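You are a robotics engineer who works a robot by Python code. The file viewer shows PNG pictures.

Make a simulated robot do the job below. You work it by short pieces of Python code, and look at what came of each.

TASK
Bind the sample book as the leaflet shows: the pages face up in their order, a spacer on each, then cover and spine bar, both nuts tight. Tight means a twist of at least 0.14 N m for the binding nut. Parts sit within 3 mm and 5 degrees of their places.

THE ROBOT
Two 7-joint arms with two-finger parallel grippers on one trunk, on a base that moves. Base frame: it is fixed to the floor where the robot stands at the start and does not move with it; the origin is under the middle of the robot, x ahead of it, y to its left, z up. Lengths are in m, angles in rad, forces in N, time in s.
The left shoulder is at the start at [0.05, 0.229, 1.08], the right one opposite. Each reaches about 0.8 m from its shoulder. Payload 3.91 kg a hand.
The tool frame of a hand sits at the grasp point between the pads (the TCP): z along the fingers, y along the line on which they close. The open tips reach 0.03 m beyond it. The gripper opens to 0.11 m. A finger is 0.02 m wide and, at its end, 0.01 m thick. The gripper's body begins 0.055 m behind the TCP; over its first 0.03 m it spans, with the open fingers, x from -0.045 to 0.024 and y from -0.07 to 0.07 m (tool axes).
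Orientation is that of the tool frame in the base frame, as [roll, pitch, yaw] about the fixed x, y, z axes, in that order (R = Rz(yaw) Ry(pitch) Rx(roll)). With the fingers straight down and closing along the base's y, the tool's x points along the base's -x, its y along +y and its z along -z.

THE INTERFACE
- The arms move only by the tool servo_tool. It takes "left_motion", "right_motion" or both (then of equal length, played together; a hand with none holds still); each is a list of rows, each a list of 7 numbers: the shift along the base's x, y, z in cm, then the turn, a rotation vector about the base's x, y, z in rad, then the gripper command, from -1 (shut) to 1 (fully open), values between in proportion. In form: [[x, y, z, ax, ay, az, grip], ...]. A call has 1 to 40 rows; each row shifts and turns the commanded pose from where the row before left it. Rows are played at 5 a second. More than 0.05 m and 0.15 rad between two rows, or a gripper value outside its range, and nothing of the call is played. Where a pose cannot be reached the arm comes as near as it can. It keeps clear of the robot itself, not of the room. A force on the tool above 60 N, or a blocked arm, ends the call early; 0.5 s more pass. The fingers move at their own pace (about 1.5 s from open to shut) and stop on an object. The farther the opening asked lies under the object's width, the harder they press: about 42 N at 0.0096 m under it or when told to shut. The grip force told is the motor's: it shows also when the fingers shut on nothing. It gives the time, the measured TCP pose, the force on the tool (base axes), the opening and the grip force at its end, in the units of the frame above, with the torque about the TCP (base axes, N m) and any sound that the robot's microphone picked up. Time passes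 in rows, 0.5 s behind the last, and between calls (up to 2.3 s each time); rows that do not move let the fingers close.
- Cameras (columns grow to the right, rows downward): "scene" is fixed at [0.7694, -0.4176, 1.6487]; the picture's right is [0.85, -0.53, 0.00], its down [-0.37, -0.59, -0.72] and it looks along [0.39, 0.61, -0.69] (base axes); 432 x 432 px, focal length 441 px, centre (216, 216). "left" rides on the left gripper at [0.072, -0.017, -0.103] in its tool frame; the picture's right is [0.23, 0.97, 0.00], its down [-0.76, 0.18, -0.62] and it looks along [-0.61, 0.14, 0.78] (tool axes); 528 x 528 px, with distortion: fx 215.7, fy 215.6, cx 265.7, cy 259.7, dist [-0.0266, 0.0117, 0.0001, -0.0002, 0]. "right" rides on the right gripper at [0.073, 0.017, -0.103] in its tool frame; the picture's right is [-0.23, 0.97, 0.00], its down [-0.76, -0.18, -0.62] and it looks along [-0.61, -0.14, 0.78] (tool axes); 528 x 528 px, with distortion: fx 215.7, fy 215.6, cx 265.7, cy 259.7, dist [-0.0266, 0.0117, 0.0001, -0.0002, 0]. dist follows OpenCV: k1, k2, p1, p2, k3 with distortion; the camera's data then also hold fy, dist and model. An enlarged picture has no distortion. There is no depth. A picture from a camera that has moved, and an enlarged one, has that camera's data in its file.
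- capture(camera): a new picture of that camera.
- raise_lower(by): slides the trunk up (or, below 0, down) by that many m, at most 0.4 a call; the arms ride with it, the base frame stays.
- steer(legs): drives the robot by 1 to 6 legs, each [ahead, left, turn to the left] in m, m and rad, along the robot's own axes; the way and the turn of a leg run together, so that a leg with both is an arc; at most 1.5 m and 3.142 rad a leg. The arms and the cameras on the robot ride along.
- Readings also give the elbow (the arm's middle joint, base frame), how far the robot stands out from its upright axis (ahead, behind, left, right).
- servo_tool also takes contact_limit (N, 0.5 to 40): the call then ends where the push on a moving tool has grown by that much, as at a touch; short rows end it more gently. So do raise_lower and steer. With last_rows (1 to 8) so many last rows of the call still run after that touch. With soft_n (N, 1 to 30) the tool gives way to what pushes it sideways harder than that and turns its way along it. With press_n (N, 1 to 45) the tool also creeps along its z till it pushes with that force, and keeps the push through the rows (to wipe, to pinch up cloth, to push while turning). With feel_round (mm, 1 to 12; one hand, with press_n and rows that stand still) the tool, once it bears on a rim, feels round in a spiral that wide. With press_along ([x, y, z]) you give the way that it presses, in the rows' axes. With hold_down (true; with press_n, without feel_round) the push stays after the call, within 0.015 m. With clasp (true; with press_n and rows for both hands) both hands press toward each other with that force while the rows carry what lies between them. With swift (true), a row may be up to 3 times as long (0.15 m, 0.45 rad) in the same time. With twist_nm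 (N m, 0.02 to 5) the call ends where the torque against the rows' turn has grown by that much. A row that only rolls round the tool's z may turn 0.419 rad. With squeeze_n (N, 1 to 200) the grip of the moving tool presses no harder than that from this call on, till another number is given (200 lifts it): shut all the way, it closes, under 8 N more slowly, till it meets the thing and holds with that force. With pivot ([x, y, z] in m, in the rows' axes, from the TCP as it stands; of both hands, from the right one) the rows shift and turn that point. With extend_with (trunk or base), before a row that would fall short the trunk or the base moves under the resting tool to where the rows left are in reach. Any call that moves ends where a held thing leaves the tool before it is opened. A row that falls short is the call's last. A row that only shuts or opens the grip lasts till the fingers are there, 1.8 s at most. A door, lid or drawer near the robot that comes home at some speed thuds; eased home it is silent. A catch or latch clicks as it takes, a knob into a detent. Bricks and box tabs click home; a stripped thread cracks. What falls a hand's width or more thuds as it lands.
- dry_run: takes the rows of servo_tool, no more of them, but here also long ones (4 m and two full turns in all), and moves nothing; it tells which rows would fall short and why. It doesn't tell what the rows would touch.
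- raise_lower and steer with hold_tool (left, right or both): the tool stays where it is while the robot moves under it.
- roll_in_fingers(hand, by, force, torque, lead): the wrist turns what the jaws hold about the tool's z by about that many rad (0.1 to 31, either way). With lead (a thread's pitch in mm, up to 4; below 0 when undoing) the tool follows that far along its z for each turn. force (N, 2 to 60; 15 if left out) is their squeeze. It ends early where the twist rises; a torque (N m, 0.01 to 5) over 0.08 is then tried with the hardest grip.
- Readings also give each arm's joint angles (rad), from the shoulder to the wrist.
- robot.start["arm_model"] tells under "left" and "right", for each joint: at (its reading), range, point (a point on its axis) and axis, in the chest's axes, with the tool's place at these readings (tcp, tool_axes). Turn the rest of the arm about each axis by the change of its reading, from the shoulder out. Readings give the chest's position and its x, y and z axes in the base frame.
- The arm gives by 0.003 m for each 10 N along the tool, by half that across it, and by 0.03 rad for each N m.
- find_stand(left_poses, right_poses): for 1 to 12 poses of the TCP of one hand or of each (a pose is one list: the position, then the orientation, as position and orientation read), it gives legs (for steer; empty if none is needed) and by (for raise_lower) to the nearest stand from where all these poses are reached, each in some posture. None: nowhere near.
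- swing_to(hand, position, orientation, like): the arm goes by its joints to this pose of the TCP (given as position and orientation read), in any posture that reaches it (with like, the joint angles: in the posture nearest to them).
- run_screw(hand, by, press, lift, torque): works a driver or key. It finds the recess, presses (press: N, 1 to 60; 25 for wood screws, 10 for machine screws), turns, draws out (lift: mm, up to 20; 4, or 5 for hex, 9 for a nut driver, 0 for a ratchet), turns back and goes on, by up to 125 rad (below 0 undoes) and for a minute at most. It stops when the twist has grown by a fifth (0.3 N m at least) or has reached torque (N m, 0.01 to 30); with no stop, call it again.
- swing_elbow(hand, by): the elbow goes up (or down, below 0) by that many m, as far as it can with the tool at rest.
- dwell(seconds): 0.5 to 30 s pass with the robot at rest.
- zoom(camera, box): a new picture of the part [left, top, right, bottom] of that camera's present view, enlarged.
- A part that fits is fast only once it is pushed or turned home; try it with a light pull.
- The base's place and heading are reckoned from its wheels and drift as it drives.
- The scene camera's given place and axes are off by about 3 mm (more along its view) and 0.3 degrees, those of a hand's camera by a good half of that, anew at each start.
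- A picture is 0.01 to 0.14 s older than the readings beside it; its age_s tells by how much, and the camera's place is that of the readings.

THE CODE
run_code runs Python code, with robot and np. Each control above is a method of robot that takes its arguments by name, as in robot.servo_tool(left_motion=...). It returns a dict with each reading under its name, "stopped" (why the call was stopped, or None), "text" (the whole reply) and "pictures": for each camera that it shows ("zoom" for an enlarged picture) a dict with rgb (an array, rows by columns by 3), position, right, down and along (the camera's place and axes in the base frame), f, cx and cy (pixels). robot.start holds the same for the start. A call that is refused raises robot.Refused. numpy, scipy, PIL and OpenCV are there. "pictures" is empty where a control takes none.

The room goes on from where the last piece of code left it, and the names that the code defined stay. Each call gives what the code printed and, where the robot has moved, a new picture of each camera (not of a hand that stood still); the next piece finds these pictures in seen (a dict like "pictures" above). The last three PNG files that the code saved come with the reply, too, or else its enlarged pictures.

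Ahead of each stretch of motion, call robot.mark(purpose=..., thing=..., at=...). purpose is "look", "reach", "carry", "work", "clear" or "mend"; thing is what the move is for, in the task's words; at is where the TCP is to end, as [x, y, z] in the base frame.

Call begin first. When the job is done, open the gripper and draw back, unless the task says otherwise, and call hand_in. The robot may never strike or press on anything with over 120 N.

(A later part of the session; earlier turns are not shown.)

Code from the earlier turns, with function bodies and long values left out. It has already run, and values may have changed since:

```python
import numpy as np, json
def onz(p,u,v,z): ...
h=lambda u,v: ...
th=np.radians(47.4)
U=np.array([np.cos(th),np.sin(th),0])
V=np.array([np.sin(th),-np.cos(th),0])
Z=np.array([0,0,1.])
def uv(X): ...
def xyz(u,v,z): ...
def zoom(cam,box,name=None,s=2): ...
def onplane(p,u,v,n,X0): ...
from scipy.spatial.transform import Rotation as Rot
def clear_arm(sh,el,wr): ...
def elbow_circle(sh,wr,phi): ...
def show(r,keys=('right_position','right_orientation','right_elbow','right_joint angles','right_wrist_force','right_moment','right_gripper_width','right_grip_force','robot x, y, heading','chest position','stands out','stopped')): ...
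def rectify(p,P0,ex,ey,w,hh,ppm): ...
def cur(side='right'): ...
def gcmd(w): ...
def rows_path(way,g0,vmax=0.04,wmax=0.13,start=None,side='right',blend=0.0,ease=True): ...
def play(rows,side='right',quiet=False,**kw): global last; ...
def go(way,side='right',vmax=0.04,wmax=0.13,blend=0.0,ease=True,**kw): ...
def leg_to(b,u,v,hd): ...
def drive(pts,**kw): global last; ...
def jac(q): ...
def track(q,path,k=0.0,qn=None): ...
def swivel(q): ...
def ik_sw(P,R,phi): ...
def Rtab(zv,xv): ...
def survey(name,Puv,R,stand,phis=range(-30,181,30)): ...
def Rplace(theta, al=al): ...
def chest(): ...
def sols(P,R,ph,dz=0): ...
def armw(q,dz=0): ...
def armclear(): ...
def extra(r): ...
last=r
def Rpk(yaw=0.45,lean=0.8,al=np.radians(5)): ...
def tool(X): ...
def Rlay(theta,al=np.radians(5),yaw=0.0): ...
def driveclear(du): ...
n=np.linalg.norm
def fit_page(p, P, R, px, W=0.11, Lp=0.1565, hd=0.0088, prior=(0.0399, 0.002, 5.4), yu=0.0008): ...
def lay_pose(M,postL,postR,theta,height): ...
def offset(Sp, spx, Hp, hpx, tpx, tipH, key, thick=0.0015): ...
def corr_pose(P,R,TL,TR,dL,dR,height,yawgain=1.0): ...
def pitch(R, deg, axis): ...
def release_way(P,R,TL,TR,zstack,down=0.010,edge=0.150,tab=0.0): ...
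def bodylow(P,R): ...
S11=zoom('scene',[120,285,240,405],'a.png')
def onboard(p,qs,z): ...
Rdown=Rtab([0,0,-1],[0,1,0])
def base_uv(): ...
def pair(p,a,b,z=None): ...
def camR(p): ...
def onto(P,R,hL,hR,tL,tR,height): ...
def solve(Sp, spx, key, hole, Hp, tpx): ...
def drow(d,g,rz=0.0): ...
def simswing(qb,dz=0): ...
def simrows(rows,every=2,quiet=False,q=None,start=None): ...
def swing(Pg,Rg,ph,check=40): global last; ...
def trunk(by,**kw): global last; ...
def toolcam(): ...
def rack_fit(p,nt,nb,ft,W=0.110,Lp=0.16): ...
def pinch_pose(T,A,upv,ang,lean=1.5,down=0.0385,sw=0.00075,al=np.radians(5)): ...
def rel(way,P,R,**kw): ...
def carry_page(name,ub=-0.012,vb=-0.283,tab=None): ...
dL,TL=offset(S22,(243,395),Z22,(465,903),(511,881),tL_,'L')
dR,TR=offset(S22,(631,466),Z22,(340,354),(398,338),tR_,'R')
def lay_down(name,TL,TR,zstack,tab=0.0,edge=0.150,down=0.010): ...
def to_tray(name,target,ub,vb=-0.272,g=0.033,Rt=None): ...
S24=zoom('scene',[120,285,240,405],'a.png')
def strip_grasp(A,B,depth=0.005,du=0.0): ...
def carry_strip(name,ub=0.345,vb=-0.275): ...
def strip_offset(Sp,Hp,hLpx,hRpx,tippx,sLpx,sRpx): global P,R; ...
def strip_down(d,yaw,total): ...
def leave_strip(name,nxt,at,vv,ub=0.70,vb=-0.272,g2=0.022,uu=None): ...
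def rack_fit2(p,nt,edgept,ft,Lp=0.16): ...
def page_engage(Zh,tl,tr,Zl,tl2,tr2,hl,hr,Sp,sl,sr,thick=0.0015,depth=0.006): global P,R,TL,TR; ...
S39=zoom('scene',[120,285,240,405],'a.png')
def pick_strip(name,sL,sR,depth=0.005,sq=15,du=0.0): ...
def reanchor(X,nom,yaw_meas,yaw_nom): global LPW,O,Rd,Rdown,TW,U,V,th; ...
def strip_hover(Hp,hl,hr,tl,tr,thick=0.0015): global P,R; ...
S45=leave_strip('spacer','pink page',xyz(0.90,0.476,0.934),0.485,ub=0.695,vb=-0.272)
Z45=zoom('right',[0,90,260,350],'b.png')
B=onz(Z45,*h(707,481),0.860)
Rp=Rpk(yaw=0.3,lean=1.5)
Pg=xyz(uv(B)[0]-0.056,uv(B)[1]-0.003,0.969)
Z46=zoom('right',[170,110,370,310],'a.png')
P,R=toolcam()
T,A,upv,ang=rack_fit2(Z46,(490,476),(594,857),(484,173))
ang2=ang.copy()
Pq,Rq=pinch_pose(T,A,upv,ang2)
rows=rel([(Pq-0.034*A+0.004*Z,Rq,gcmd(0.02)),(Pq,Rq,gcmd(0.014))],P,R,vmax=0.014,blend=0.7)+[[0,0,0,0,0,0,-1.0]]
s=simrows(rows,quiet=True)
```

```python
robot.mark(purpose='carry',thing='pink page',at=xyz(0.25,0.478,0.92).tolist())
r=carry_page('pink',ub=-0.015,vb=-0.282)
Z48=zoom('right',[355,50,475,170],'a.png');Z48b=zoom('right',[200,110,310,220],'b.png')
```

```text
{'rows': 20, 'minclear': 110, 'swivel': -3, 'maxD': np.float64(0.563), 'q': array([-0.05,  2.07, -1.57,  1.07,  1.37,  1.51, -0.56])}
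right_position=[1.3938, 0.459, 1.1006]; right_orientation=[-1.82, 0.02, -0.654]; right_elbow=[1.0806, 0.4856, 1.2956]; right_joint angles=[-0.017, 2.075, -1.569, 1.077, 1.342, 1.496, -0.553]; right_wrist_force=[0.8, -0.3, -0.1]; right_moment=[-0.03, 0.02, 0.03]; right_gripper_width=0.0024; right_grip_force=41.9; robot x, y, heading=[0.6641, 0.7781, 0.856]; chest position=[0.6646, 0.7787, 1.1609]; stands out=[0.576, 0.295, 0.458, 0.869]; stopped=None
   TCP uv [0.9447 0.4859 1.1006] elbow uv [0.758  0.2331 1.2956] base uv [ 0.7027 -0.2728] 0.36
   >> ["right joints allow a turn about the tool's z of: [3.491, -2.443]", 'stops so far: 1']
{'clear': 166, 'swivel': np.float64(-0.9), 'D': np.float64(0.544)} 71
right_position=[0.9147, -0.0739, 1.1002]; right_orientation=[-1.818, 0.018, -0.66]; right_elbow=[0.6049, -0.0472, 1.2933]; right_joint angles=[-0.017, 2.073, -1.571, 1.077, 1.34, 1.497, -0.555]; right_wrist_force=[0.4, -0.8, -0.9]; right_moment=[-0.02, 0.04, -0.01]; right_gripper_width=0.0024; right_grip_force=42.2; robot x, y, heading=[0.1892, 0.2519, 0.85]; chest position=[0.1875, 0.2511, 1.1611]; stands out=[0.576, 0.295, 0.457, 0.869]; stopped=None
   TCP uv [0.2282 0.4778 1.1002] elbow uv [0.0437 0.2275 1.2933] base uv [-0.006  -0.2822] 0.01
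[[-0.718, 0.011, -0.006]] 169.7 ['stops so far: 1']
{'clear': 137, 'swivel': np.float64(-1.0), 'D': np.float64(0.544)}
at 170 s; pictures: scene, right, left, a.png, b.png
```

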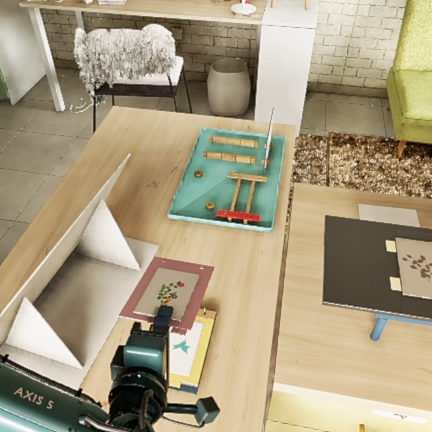

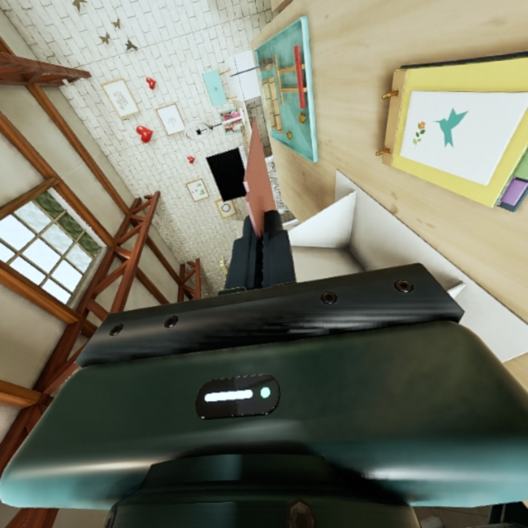

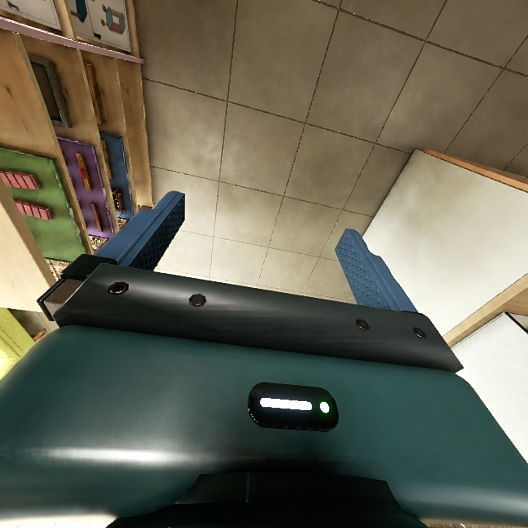

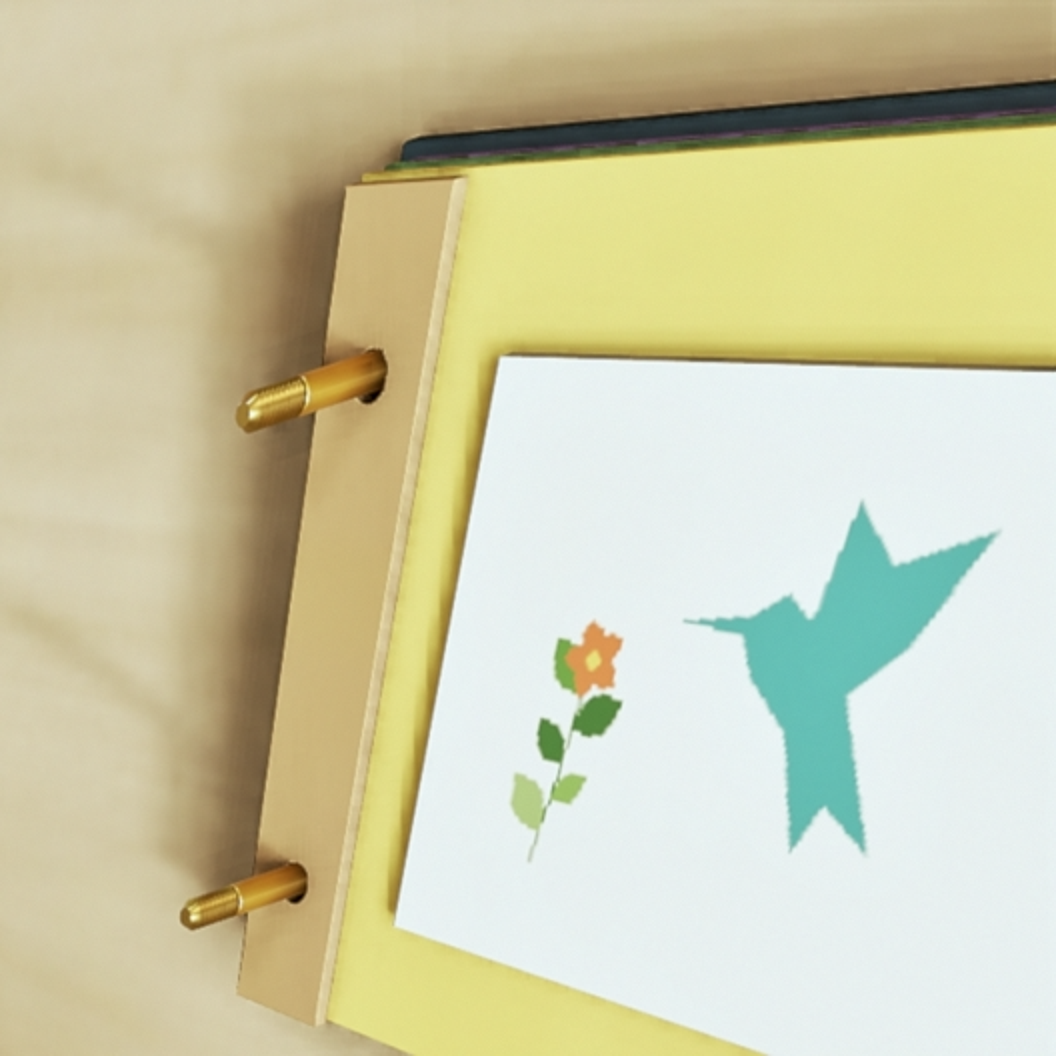

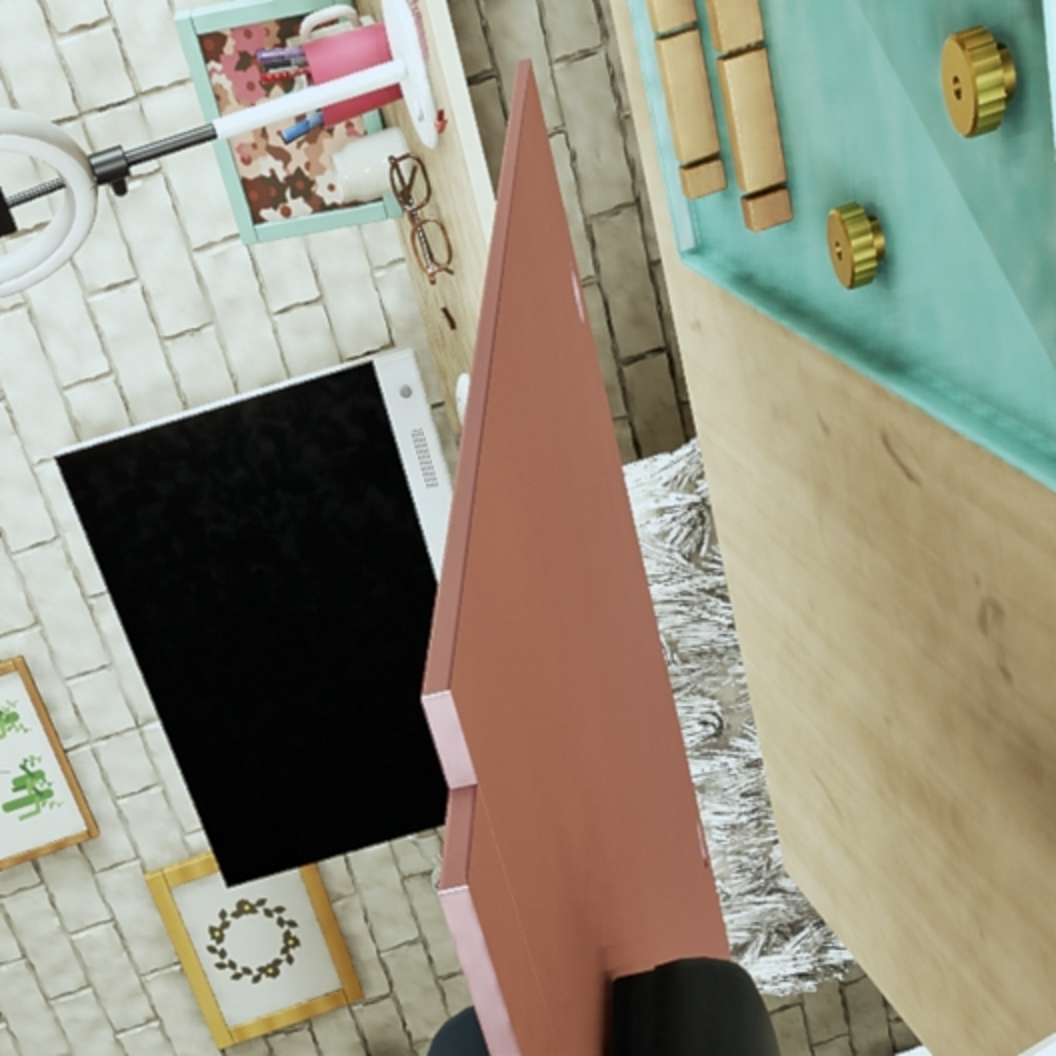

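```python
P,R=toolcam()
TS={'L':onz(S45,*h(272,408),0.8905),'R':onz(S45,*h(657,479),0.8905)}
M=fit_page(Z48b,P,R,[(450,691),(532,60),(577,292),(703,843)],Lp=0.16,hd=0.009,prior=(0.0385,0.003,5.0),yu=0.0012);print(M[2:].round(4))
tL,tR=pair(Z48,(188,916),(244,416),z=0.893)
bias=0.002*U-0.0004*V
Ph,Rh=lay_pose(M,tL+bias,tR+bias,14,0.007)
rows=rel([(Ph,Rh,-1)],P,R,vmax=0.03);s=simrows(rows,quiet=True);print(s);assert s['minclear']>30
r=play(rows);print(armclear())
S49=zoom('scene',[152,268,224,340],'a.png');Z49=zoom('right',[225,105,335,215],'b.png')
```

```text
fit [0.04   0.0016 0.0866 0.0008 0.0107 0.0011] res [ 0.  -0.  -0.5 -0.3  0.8  0.9 -0.3 -0.6  1.  -1.  -0.1 -0.4  0.5  0.1]
[[ 0.0322  0.0024  0.1538]
 [-0.0356  0.0025  0.1597]]
L [0.4128 0.4292 0.893 ] R [0.412  0.4969 0.893 ] yaw -0.74 len 0.0677
{'rows': 7, 'minclear': 55, 'swivel': 9, 'maxD': np.float64(0.573), 'q': array([-0.04,  1.66, -1.39,  0.84,  1.25,  1.36, -0.7 ])}
right_position=[0.9346, -0.0459, 0.9364]; right_orientation=[-1.809, 0.022, -0.655]; right_elbow=[0.6282, -0.0645, 1.1696]; right_joint angles=[0.007, 1.667, -1.431, 0.855, 1.248, 1.353, -0.703]; right_wrist_force=[-0.3, 0.3, -0.3]; right_moment=[-0.01, 0.0, 0.04]; right_gripper_width=0.0024; right_grip_force=41.8; robot x, y, heading=[0.189, 0.2517, 0.85]; chest position=[0.1876, 0.251, 1.1612]; stands out=[0.576, 0.295, 0.457, 0.866]; stopped=None
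   TCP uv [0.2623 0.4743 0.9364] elbow uv [0.0461 0.2564 1.1696] base uv [-0.0063 -0.2822] 0.01
   >> ["right joints allow a turn about the tool's z of: [3.665, -2.269]", 'stops so far: 1']
{'clear': 56, 'swivel': np.float64(8.8), 'D': np.float64(0.572)}
at 171 s; pictures: scene, right, a.png, b.png
```

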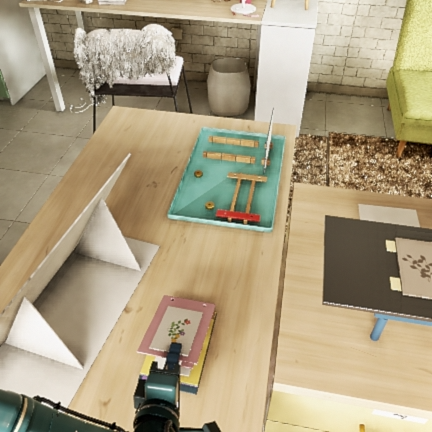

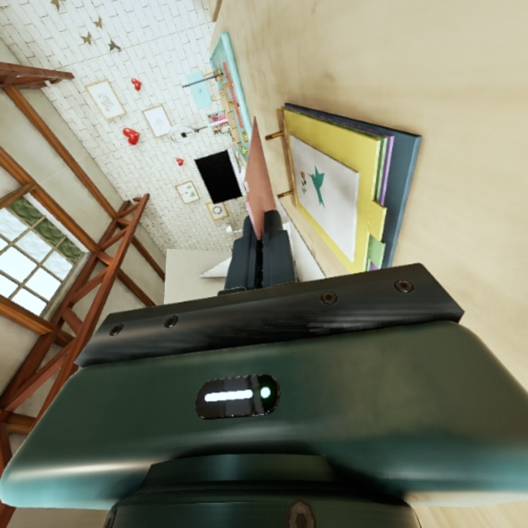

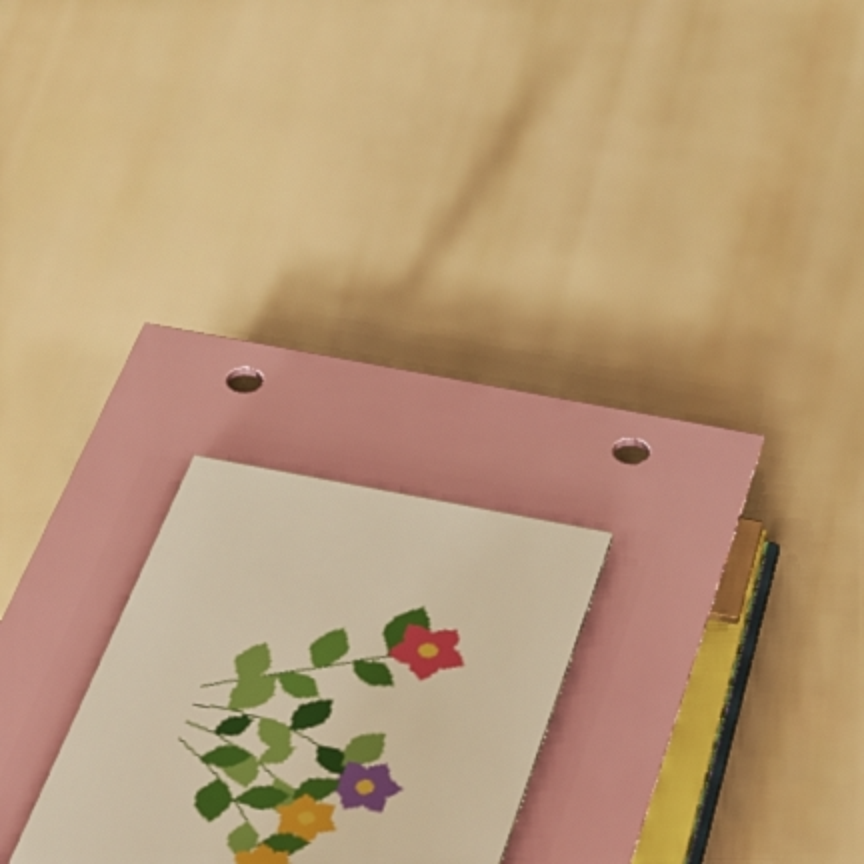

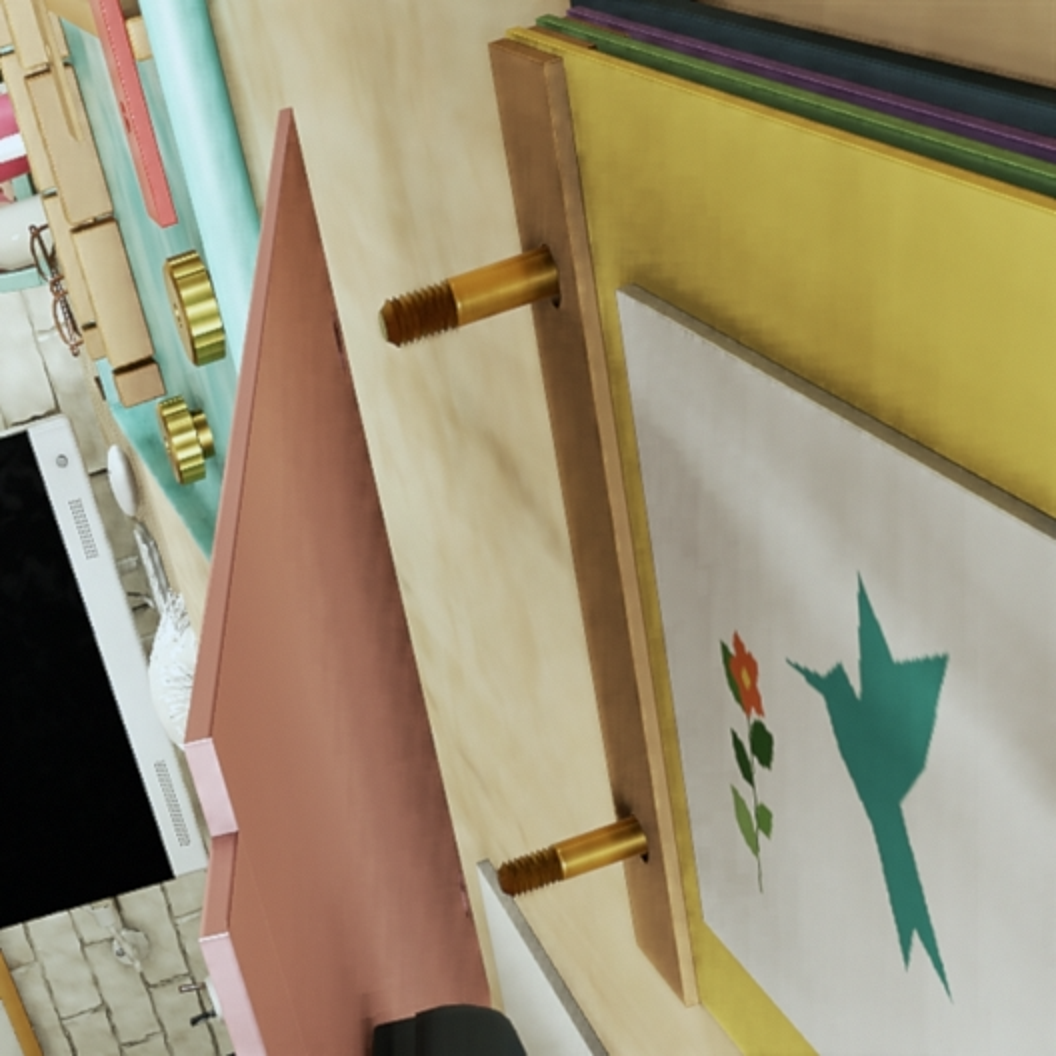

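```python
rows=page_engage(Z48,(188,916),(244,416),Z49,(500,879),(382,326),(464,891),(339,340),S49,(245,378),(631,450))
b=onplane(Z49,*h(552,275),U,TR);print('post above stack',(TR-b)[2])
r=play(rows,contact_limit=4);print(armclear())
S50=zoom('scene',[152,268,224,340],'a.png')
```

```text
[0.4135 0.43   0.8929] [0.4119 0.4982 0.8933] [array([-0.3, -5.1]), array([1.6, 5.8])] [array([-0.8, -3.1]), array([1.4, 3.5])]
L hole-tip (u,v,z) mm [ 1.54 -0.58  4.87] res [-0.15  0.05 -0.06 -0.13]
R hole-tip (u,v,z) mm [ 1.47 -0.38  4.78] res [ 0.1  -0.01  0.03  0.07]
yaw corr 0.03
post above stack 0.020011523956263932
right_position=[0.9352, -0.0483, 0.9264]; right_orientation=[-1.805, 0.022, -0.652]; right_elbow=[0.6281, -0.0641, 1.1585]; right_joint angles=[0.005, 1.627, -1.433, 0.806, 1.244, 1.363, -0.696]; right_wrist_force=[-0.3, -0.1, -0.9]; right_moment=[-0.02, 0.03, 0.0]; right_gripper_width=0.0024; right_grip_force=42.0; robot x, y, heading=[0.189, 0.2517, 0.85]; chest position=[0.1876, 0.251, 1.1611]; stands out=[0.576, 0.295, 0.457, 0.868]; stopped=None
   TCP uv [0.2609 0.4763 0.9264] elbow uv [0.0463 0.2561 1.1585] base uv [-0.0063 -0.2822] 0.01
   >> ["right joints allow a turn about the tool's z of: [3.665, -2.269]", 'stops so far: 1']
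{'clear': 52, 'swivel': np.float64(8.7), 'D': np.float64(0.577)}
at 173 s; pictures: scene, right, a.png
```

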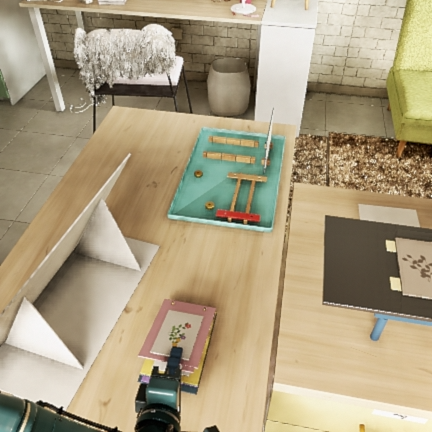

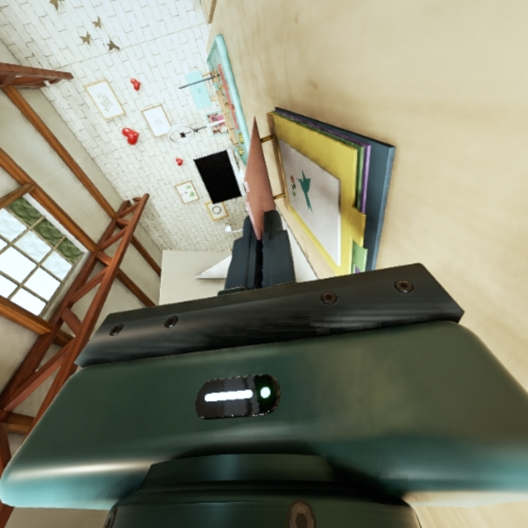

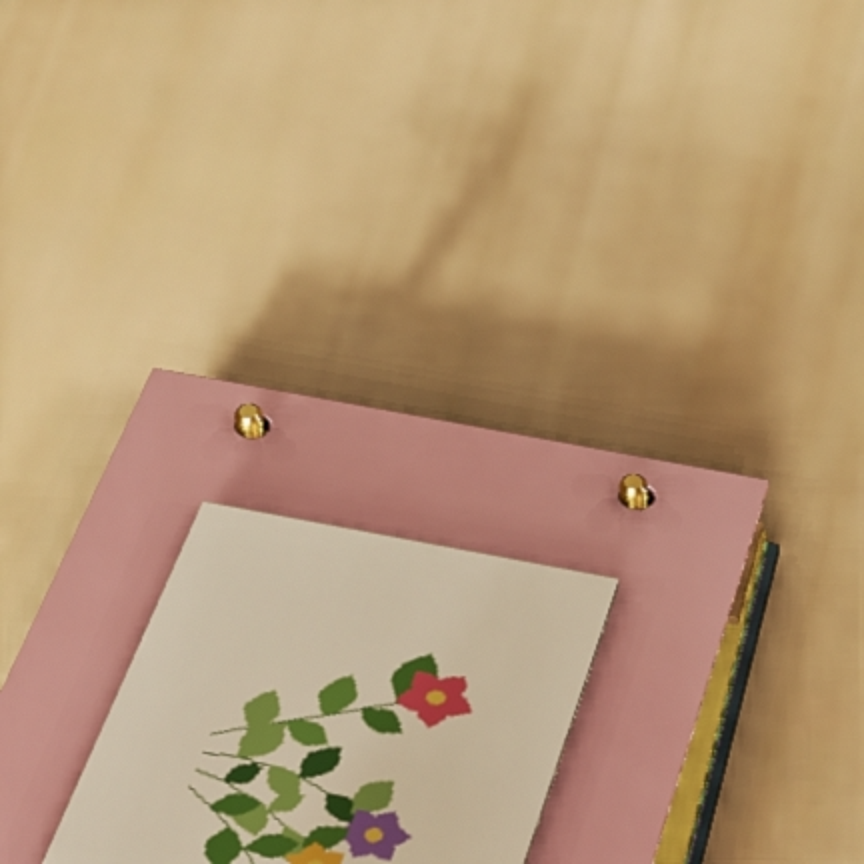

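```python
_rw=release_way
def release_way(P,R,TL,TR,zstack,down=0.010,edge=0.150,tab=0.0):
    w1,w2=_rw(P,R,TL,TR,zstack,down,edge,tab);return [(w1[0][0]-0.001*V,w1[0][1],w1[0][2])],w2
r=lay_down('pink page',TL,TR,0.8703,tab=0.010,down=0.007)
S51=zoom('scene',[120,285,240,405],'a.png')
```

```text
[([0.261, 0.475, 0.919], 0.8713), ([0.244, 0.476, 0.909], 0.8828), ([0.219, 0.475, 0.91], 0.8843)] {'rows': 14, 'minclear': 49, 'swivel': 2, 'maxD': np.float64(0.579), 'q': array([-0.05,  1.75, -1.48,  0.92,  1.08,  1.24, -0.62])}
right_position=[0.9334, -0.0478, 0.9209]; right_orientation=[-1.805, 0.02, -0.652]; right_elbow=[0.6286, -0.0658, 1.1547]; right_joint angles=[0.005, 1.609, -1.433, 0.791, 1.246, 1.367, -0.7]; right_wrist_force=[0.1, 0.4, -0.3]; right_moment=[0.01, -0.05, 0.01]; right_gripper_width=0.0024; right_grip_force=41.7; robot x, y, heading=[0.189, 0.2517, 0.85]; chest position=[0.1875, 0.2511, 1.1611]; stands out=[0.576, 0.295, 0.457, 0.867]; stopped=None
   TCP uv [0.2601 0.4747 0.9209] elbow uv [0.0454 0.2576 1.1547] base uv [-0.0063 -0.2822] 0.01
   >> ["right joints allow a turn about the tool's z of: [3.665, -2.269]", 'stops so far: 1']
right_position=[0.9046, -0.079, 0.9105]; right_orientation=[-2.113, 0.046, -0.664]; right_elbow=[0.6281, -0.0644, 1.1999]; right_joint angles=[-0.056, 1.758, -1.491, 0.939, 1.1, 1.243, -0.639]; right_wrist_force=[-0.4, -0.2, 0.9]; right_moment=[0.0, 0.01, 0.0]; right_gripper_width=0.0188; right_grip_force=0.1; robot x, y, heading=[0.189, 0.2517, 0.85]; chest position=[0.1875, 0.2511, 1.1611]; stands out=[0.576, 0.295, 0.457, 0.865]; stopped=None
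   TCP uv [0.2177 0.4736 0.9105] elbow uv [0.0461 0.2563 1.1999] base uv [-0.0063 -0.2822] 0.01
   >> ["right joints allow a turn about the tool's z of: [3.665, -2.269]", 'stops so far: 1']
{'clear': 69, 'swivel': np.float64(1.3), 'D': np.float64(0.562)}
at 177 s; pictures: scene, right, a.png
```

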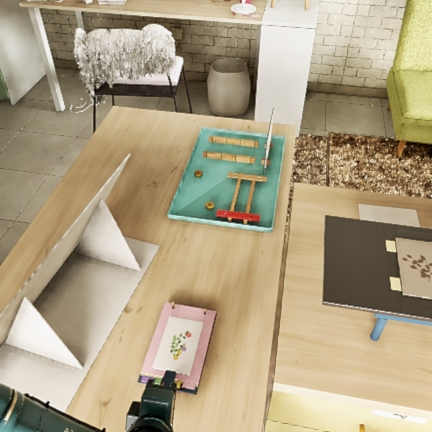

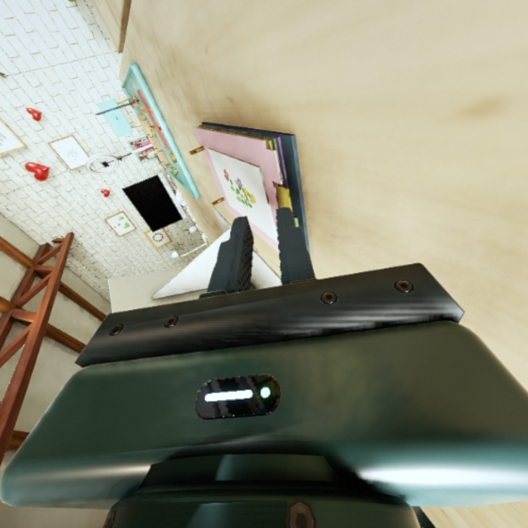

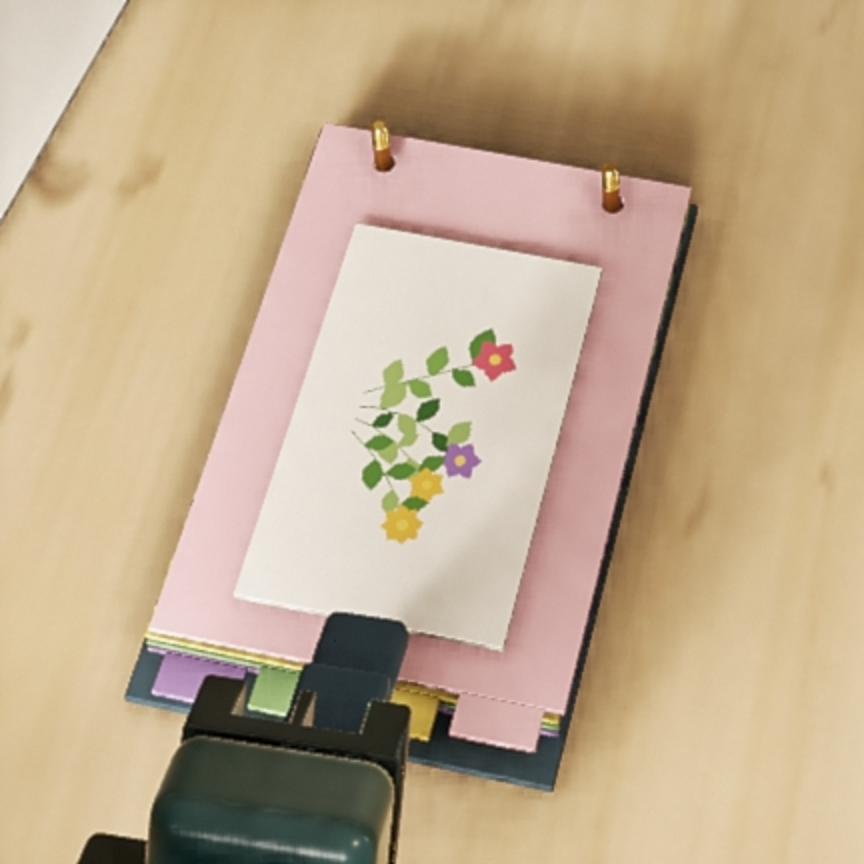

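```python
def boardframe(p,c4,z=0.860):
    B=[onz(p,*h(*q),z) for q in c4];l=(B[3]+B[2])-(B[0]+B[1]);l/=n(l);e=np.cross(Z,l);e*=np.sign(e@V);return (B[0]+B[1])/2,l,e
def inboard(F,p,qs,z):
    X=np.array([onz(p,*h(*q),z) for q in qs])-F[0];A=np.c_[X@F[1],X@F[2]];c=A.mean(0);d=(A[2]+A[3])-(A[0]+A[1])
    return A.round(4).tolist(),c.round(4),np.degrees(np.arctan2(d[1],d[0])).round(2)
F0=boardframe(S11,[(320,138),(695,206),(552,788),(123,695)])
print('purple',inboard(F0,S11,[(323,141),(690,208),(559,730),(149,648)],0.8615))
F1=boardframe(S39,[(322,137),(697,205),(553,788),(125,695)])
print('green',inboard(F1,S24,[(325,135),(691,201),(560,720),(148,639)],0.865))
print('yellow',inboard(F1,S39,[(326,130),(690,197),(559,715),(146,634)],0.8685))
print('pink',inboard(F1,S51,[(324,124),(691,188),(564,709),(152,629)],0.872))
```

```text
purple ([[0.0017, -0.0553], [0.0021, 0.0558], [0.1619, 0.0554], [0.1626, -0.0542]], array([0.0821, 0.0004]), np.float64(0.12))
green ([[0.0023, -0.0549], [0.0024, 0.0556], [0.1613, 0.0551], [0.1624, -0.0547]], array([0.0821, 0.0003]), np.float64(-0.05))
yellow ([[0.0029, -0.0541], [0.0034, 0.0556], [0.1617, 0.0551], [0.1627, -0.0547]], array([0.0827, 0.0005]), np.float64(-0.18))
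pink ([[0.0033, -0.0543], [0.0026, 0.0557], [0.1615, 0.0564], [0.1627, -0.0526]], array([0.0825, 0.0013]), np.float64(0.44))
at 177 s; pictures: none, as the robot has not moved
```

```python
r=to_tray('spacer',(0.860,0.522,0.975),0.775,vb=-0.274,g=0.030,Rt=Rdown)
Z52=zoom('right',[185,105,335,255],'a.png')
```

```text
{'rows': 9, 'minclear': 79, 'swivel': -29, 'maxD': np.float64(0.569), 'q': array([-0.61,  2.04, -1.46,  0.88,  0.55,  1.19, -0.16])}
right_position=[0.843, -0.2095, 0.9748]; right_orientation=[-3.14, 0.0, -0.721]; right_elbow=[0.6584, 0.0069, 1.2589]; right_joint angles=[-0.637, 2.046, -1.471, 0.888, 0.595, 1.196, -0.188]; right_wrist_force=[-0.3, -0.6, -0.5]; right_moment=[0.0, -0.03, 0.02]; right_gripper_width=0.0298; right_grip_force=0.0; robot x, y, heading=[0.189, 0.2517, 0.85]; chest position=[0.1875, 0.251, 1.1614]; stands out=[0.576, 0.295, 0.457, 0.897]; stopped=None
   TCP uv [0.079  0.5135 0.9748] elbow uv [0.1197 0.232  1.2589] base uv [-0.0063 -0.2822] 0.01
   >> ["right joints allow a turn about the tool's z of: [3.316, -3.142]", 'stops so far: 1']
{'clear': 77, 'swivel': np.float64(-31.4), 'D': np.float64(0.568)} 62
right_position=[1.366, 0.371, 0.9761]; right_orientation=[-3.14, 0.0, -0.726]; right_elbow=[1.1824, 0.5901, 1.2629]; right_joint angles=[-0.637, 2.046, -1.471, 0.888, 0.595, 1.196, -0.188]; right_wrist_force=[-0.2, -0.6, 0.5]; right_moment=[0.02, 0.02, -0.02]; right_gripper_width=0.0298; right_grip_force=0.1; robot x, y, heading=[0.7136, 0.8361, 0.844]; chest position=[0.7159, 0.8364, 1.1603]; stands out=[0.577, 0.295, 0.458, 0.897]; stopped=None
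   TCP uv [0.8603 0.5231 0.9761] elbow uv [0.9037 0.2406 1.2629] base uv [ 0.779  -0.2739] -0.33
[[0.781, -0.008, -0.0]] 183.6 ['stops so far: 1']
{'clear': 275, 'swivel': np.float64(-31.4), 'D': np.float64(0.568)}
at 184 s; pictures: scene, right, left, a.png
```

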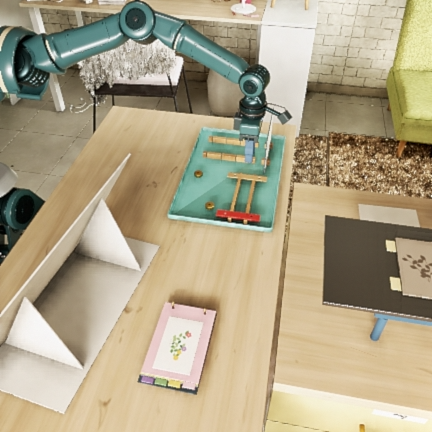

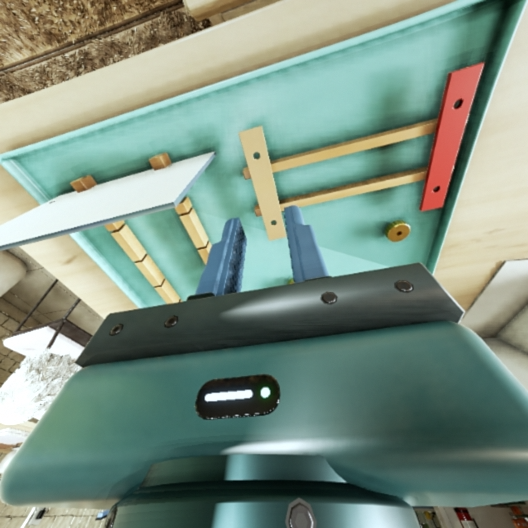

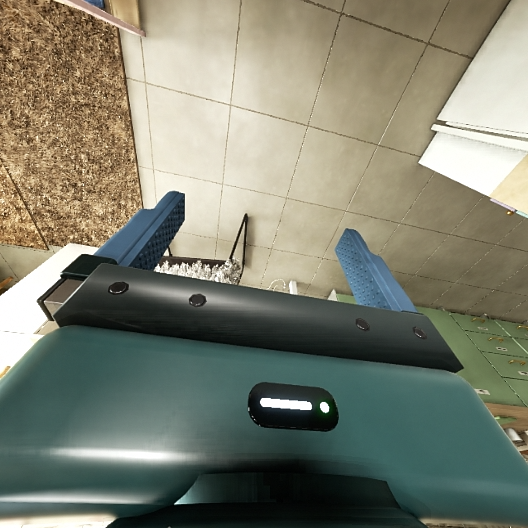

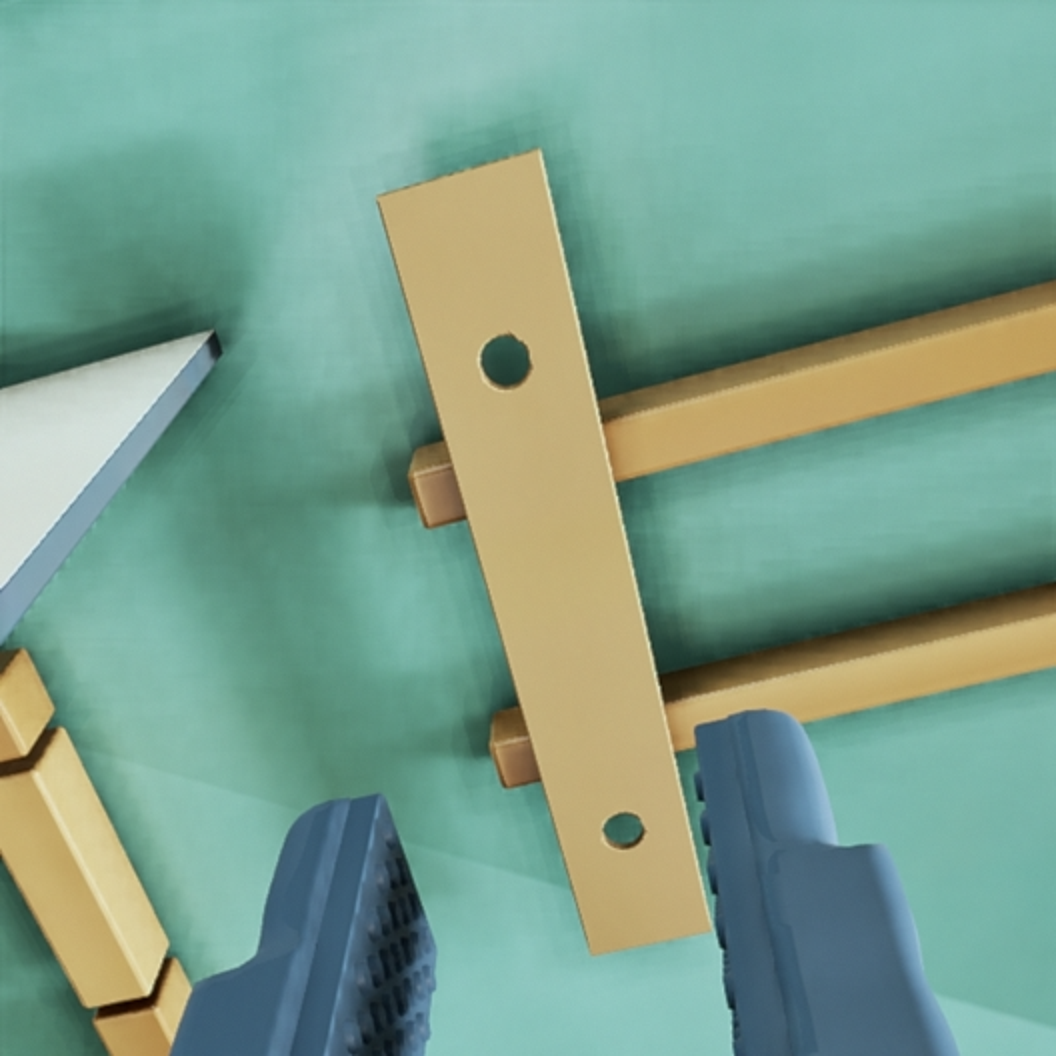

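```python
sL,sR=pair(Z52,(624,831),(505,362));print('cover',uv(onz(Z52,*h(216,342),0.860)))
r=pick_strip('spacer',sL-0.001*V,sR-0.001*V)
Z53=zoom('right',[190,125,350,285],'a.png');S53=zoom('scene',[205,110,305,210],'b.png')
```

```text
L [0.8616 0.4848 0.8744] R [0.8622 0.5529 0.8744] yaw 0.51 len 0.0681
cover [0.9004 0.5612 0.86  ]
[0.8619 0.5179 0.9019] {'rows': 8, 'minclear': 263, 'swivel': -27, 'maxD': np.float64(0.566), 'q': array([-0.74,  1.95, -1.27,  0.91,  0.54,  1.05, -0.19])}
right_position=[1.3616, 0.3756, 0.902]; right_orientation=[-3.139, 0.0, -0.706]; right_elbow=[1.1833, 0.5744, 1.2282]; right_joint angles=[-0.712, 1.946, -1.281, 0.906, 0.518, 1.04, -0.18]; right_wrist_force=[0.2, -0.6, -0.3]; right_moment=[-0.01, -0.02, -0.03]; right_gripper_width=0.0298; right_grip_force=0.1; robot x, y, heading=[0.7138, 0.8363, 0.842]; chest position=[0.716, 0.8363, 1.1603]; stands out=[0.576, 0.295, 0.458, 0.891]; stopped=None
   TCP uv [0.8608 0.5168 0.902 ] elbow uv [0.8925 0.2516 1.2282] base uv [ 0.7792 -0.2739] -0.45
   >> ["right joints allow a turn about the tool's z of: [3.316, -3.142]", 'stops so far: 1']
at 186 s; pictures: scene, right, a.png, b.png
```

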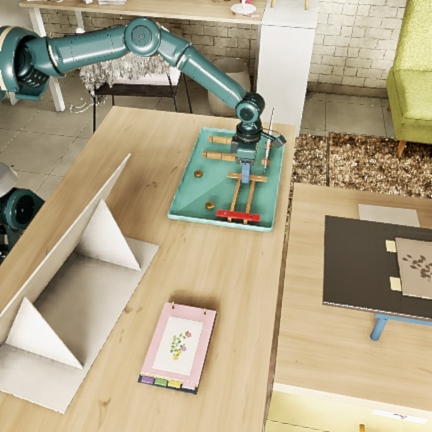

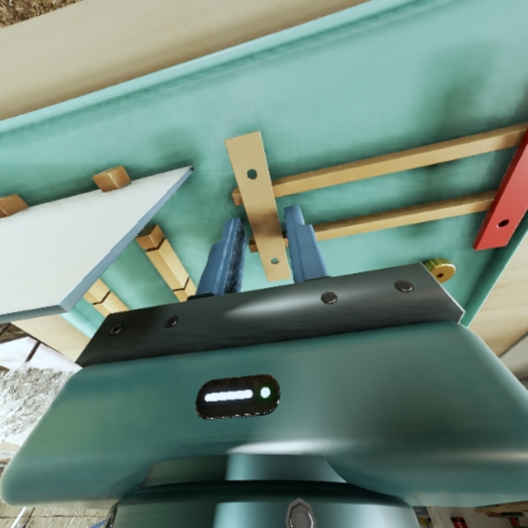

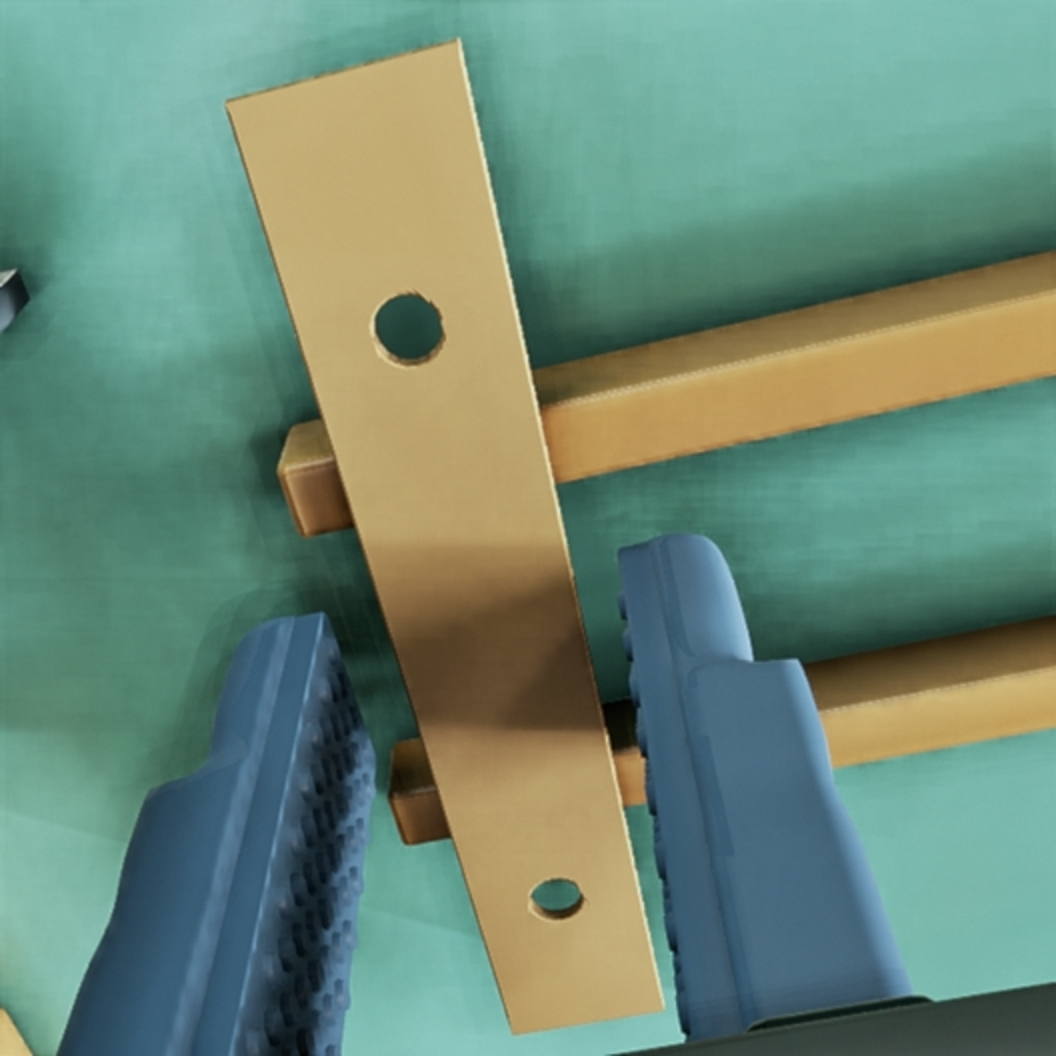

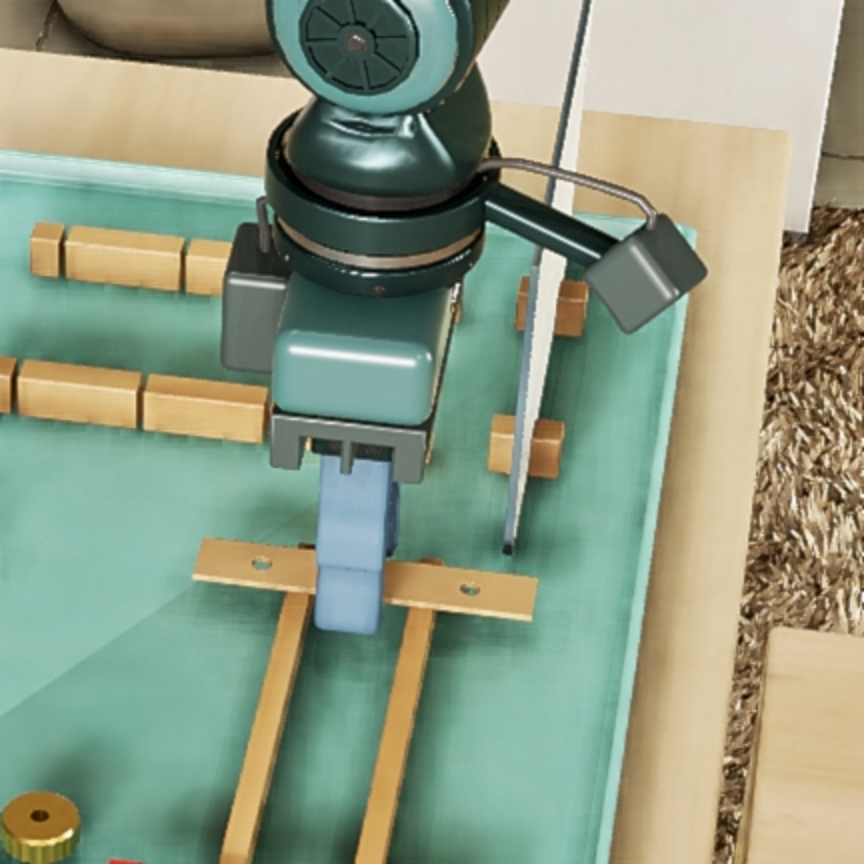

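```python
r=play([[0,0,0,0,0,0,-1.0]],squeeze_n=15)
reanchor((sL+sR)/2,(0.854,0.5242),0.51,-0.05)
def carry_strip(name,ub=0.335,vb=-0.275,uu=0.445):
    P,R=cur();du=ub-base_uv()[0];dv=vb-base_uv()[1];dh=th-last['robot x, y, heading'][2]
    Rs=Rot.from_rotvec(Z*(np.radians(-1.0)-dh)).as_matrix()@Rdown
    Pc=xyz(uu-du-0.73*dh,0.463-dv,0.975)
    rows=rows_path([(P+0.03*Z,R,-1),(Pc,Rs,-1)],-1,vmax=0.03,blend=0.8);s=simrows(rows,quiet=True);print(s,uv(Pc));assert s['minclear']>40
    robot.mark(purpose='carry',thing=name,at=xyz(0.398,0.463,0.91).tolist())
    r=play(rows);print(armclear(),driveclear(du));assert driveclear(du)>40 and not r['stopped']
    r=drive([(ub,vb,0.0)]);print(armclear());return r
r=carry_strip('spacer',uu=0.45)
Z54=zoom('right',[200,80,410,290],'a.png');S54=zoom('scene',[150,250,222,322],'b.png')
```

```text
right_position=[1.3615, 0.3756, 0.9019]; right_orientation=[-3.139, 0.0, -0.708]; right_elbow=[1.1843, 0.577, 1.2301]; right_joint angles=[-0.712, 1.946, -1.281, 0.906, 0.518, 1.04, -0.18]; right_wrist_force=[0.1, 0.4, -0.5]; right_moment=[0.02, -0.01, 0.01]; right_gripper_width=0.0193; right_grip_force=12.6; robot x, y, heading=[0.7138, 0.8364, 0.842]; chest position=[0.7159, 0.8364, 1.1603]; stands out=[0.576, 0.295, 0.458, 0.891]; stopped=None
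   TCP uv [0.8608 0.5167 0.9019] elbow uv [0.8951 0.2507 1.2301] base uv [ 0.7793 -0.274 ] -0.45
   >> ["right joints allow a turn about the tool's z of: [3.316, -3.142]", 'stops so far: 1']
frame [0.4093 0.0702 0.    ] 49.25 base [ 0.7792 -0.2694]
{'rows': 5, 'minclear': 259, 'swivel': -28, 'maxD': np.float64(0.563), 'q': array([-0.61,  2.28, -1.41,  1.3 ,  0.59,  1.01, -0.21])} [0.8814 0.4686 0.975 ]
right_position=[1.3391, 0.431, 0.9763]; right_orientation=[3.137, -0.001, -0.749]; right_elbow=[1.1791, 0.6422, 1.3111]; right_joint angles=[-0.625, 2.281, -1.417, 1.297, 0.599, 1.012, -0.208]; right_wrist_force=[-0.2, -0.6, 0.2]; right_moment=[-0.02, -0.02, 0.01]; right_gripper_width=0.0193; right_grip_force=12.5; robot x, y, heading=[0.7138, 0.8363, 0.842]; chest position=[0.7151, 0.8373, 1.1597]; stands out=[0.576, 0.295, 0.457, 0.836]; stopped=None
   TCP uv [0.8802 0.4689 0.9763] elbow uv [0.9358 0.2098 1.3111] base uv [ 0.7791 -0.2694] -1.01
   >> ["right joints allow a turn about the tool's z of: [3.316, -3.665]", 'stops so far: 1']
{'clear': 289, 'swivel': np.float64(-28.9), 'D': np.float64(0.51)} 72
right_position=[1.0606, 0.1153, 0.9759]; right_orientation=[3.137, 0.0, -0.723]; right_elbow=[0.8954, 0.3191, 1.3091]; right_joint angles=[-0.625, 2.279, -1.415, 1.292, 0.597, 1.016, -0.206]; right_wrist_force=[-0.5, 0.3, -0.2]; right_moment=[0.0, -0.01, 0.03]; right_gripper_width=0.0193; right_grip_force=12.6; robot x, y, heading=[0.4272, 0.5019, 0.868]; chest position=[0.4254, 0.5021, 1.1608]; stands out=[0.576, 0.295, 0.457, 0.837]; stopped=None
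   TCP uv [0.4593 0.464  0.9759] elbow uv [0.5058 0.2058 1.3091] base uv [ 0.3387 -0.2682] 0.48
[[-0.444, 0.002, 0.018]] 191.3 ['stops so far: 1']
{'clear': 78, 'swivel': np.float64(-28.8), 'D': np.float64(0.511)}
at 191 s; pictures: scene, right, left, a.png, b.png
```

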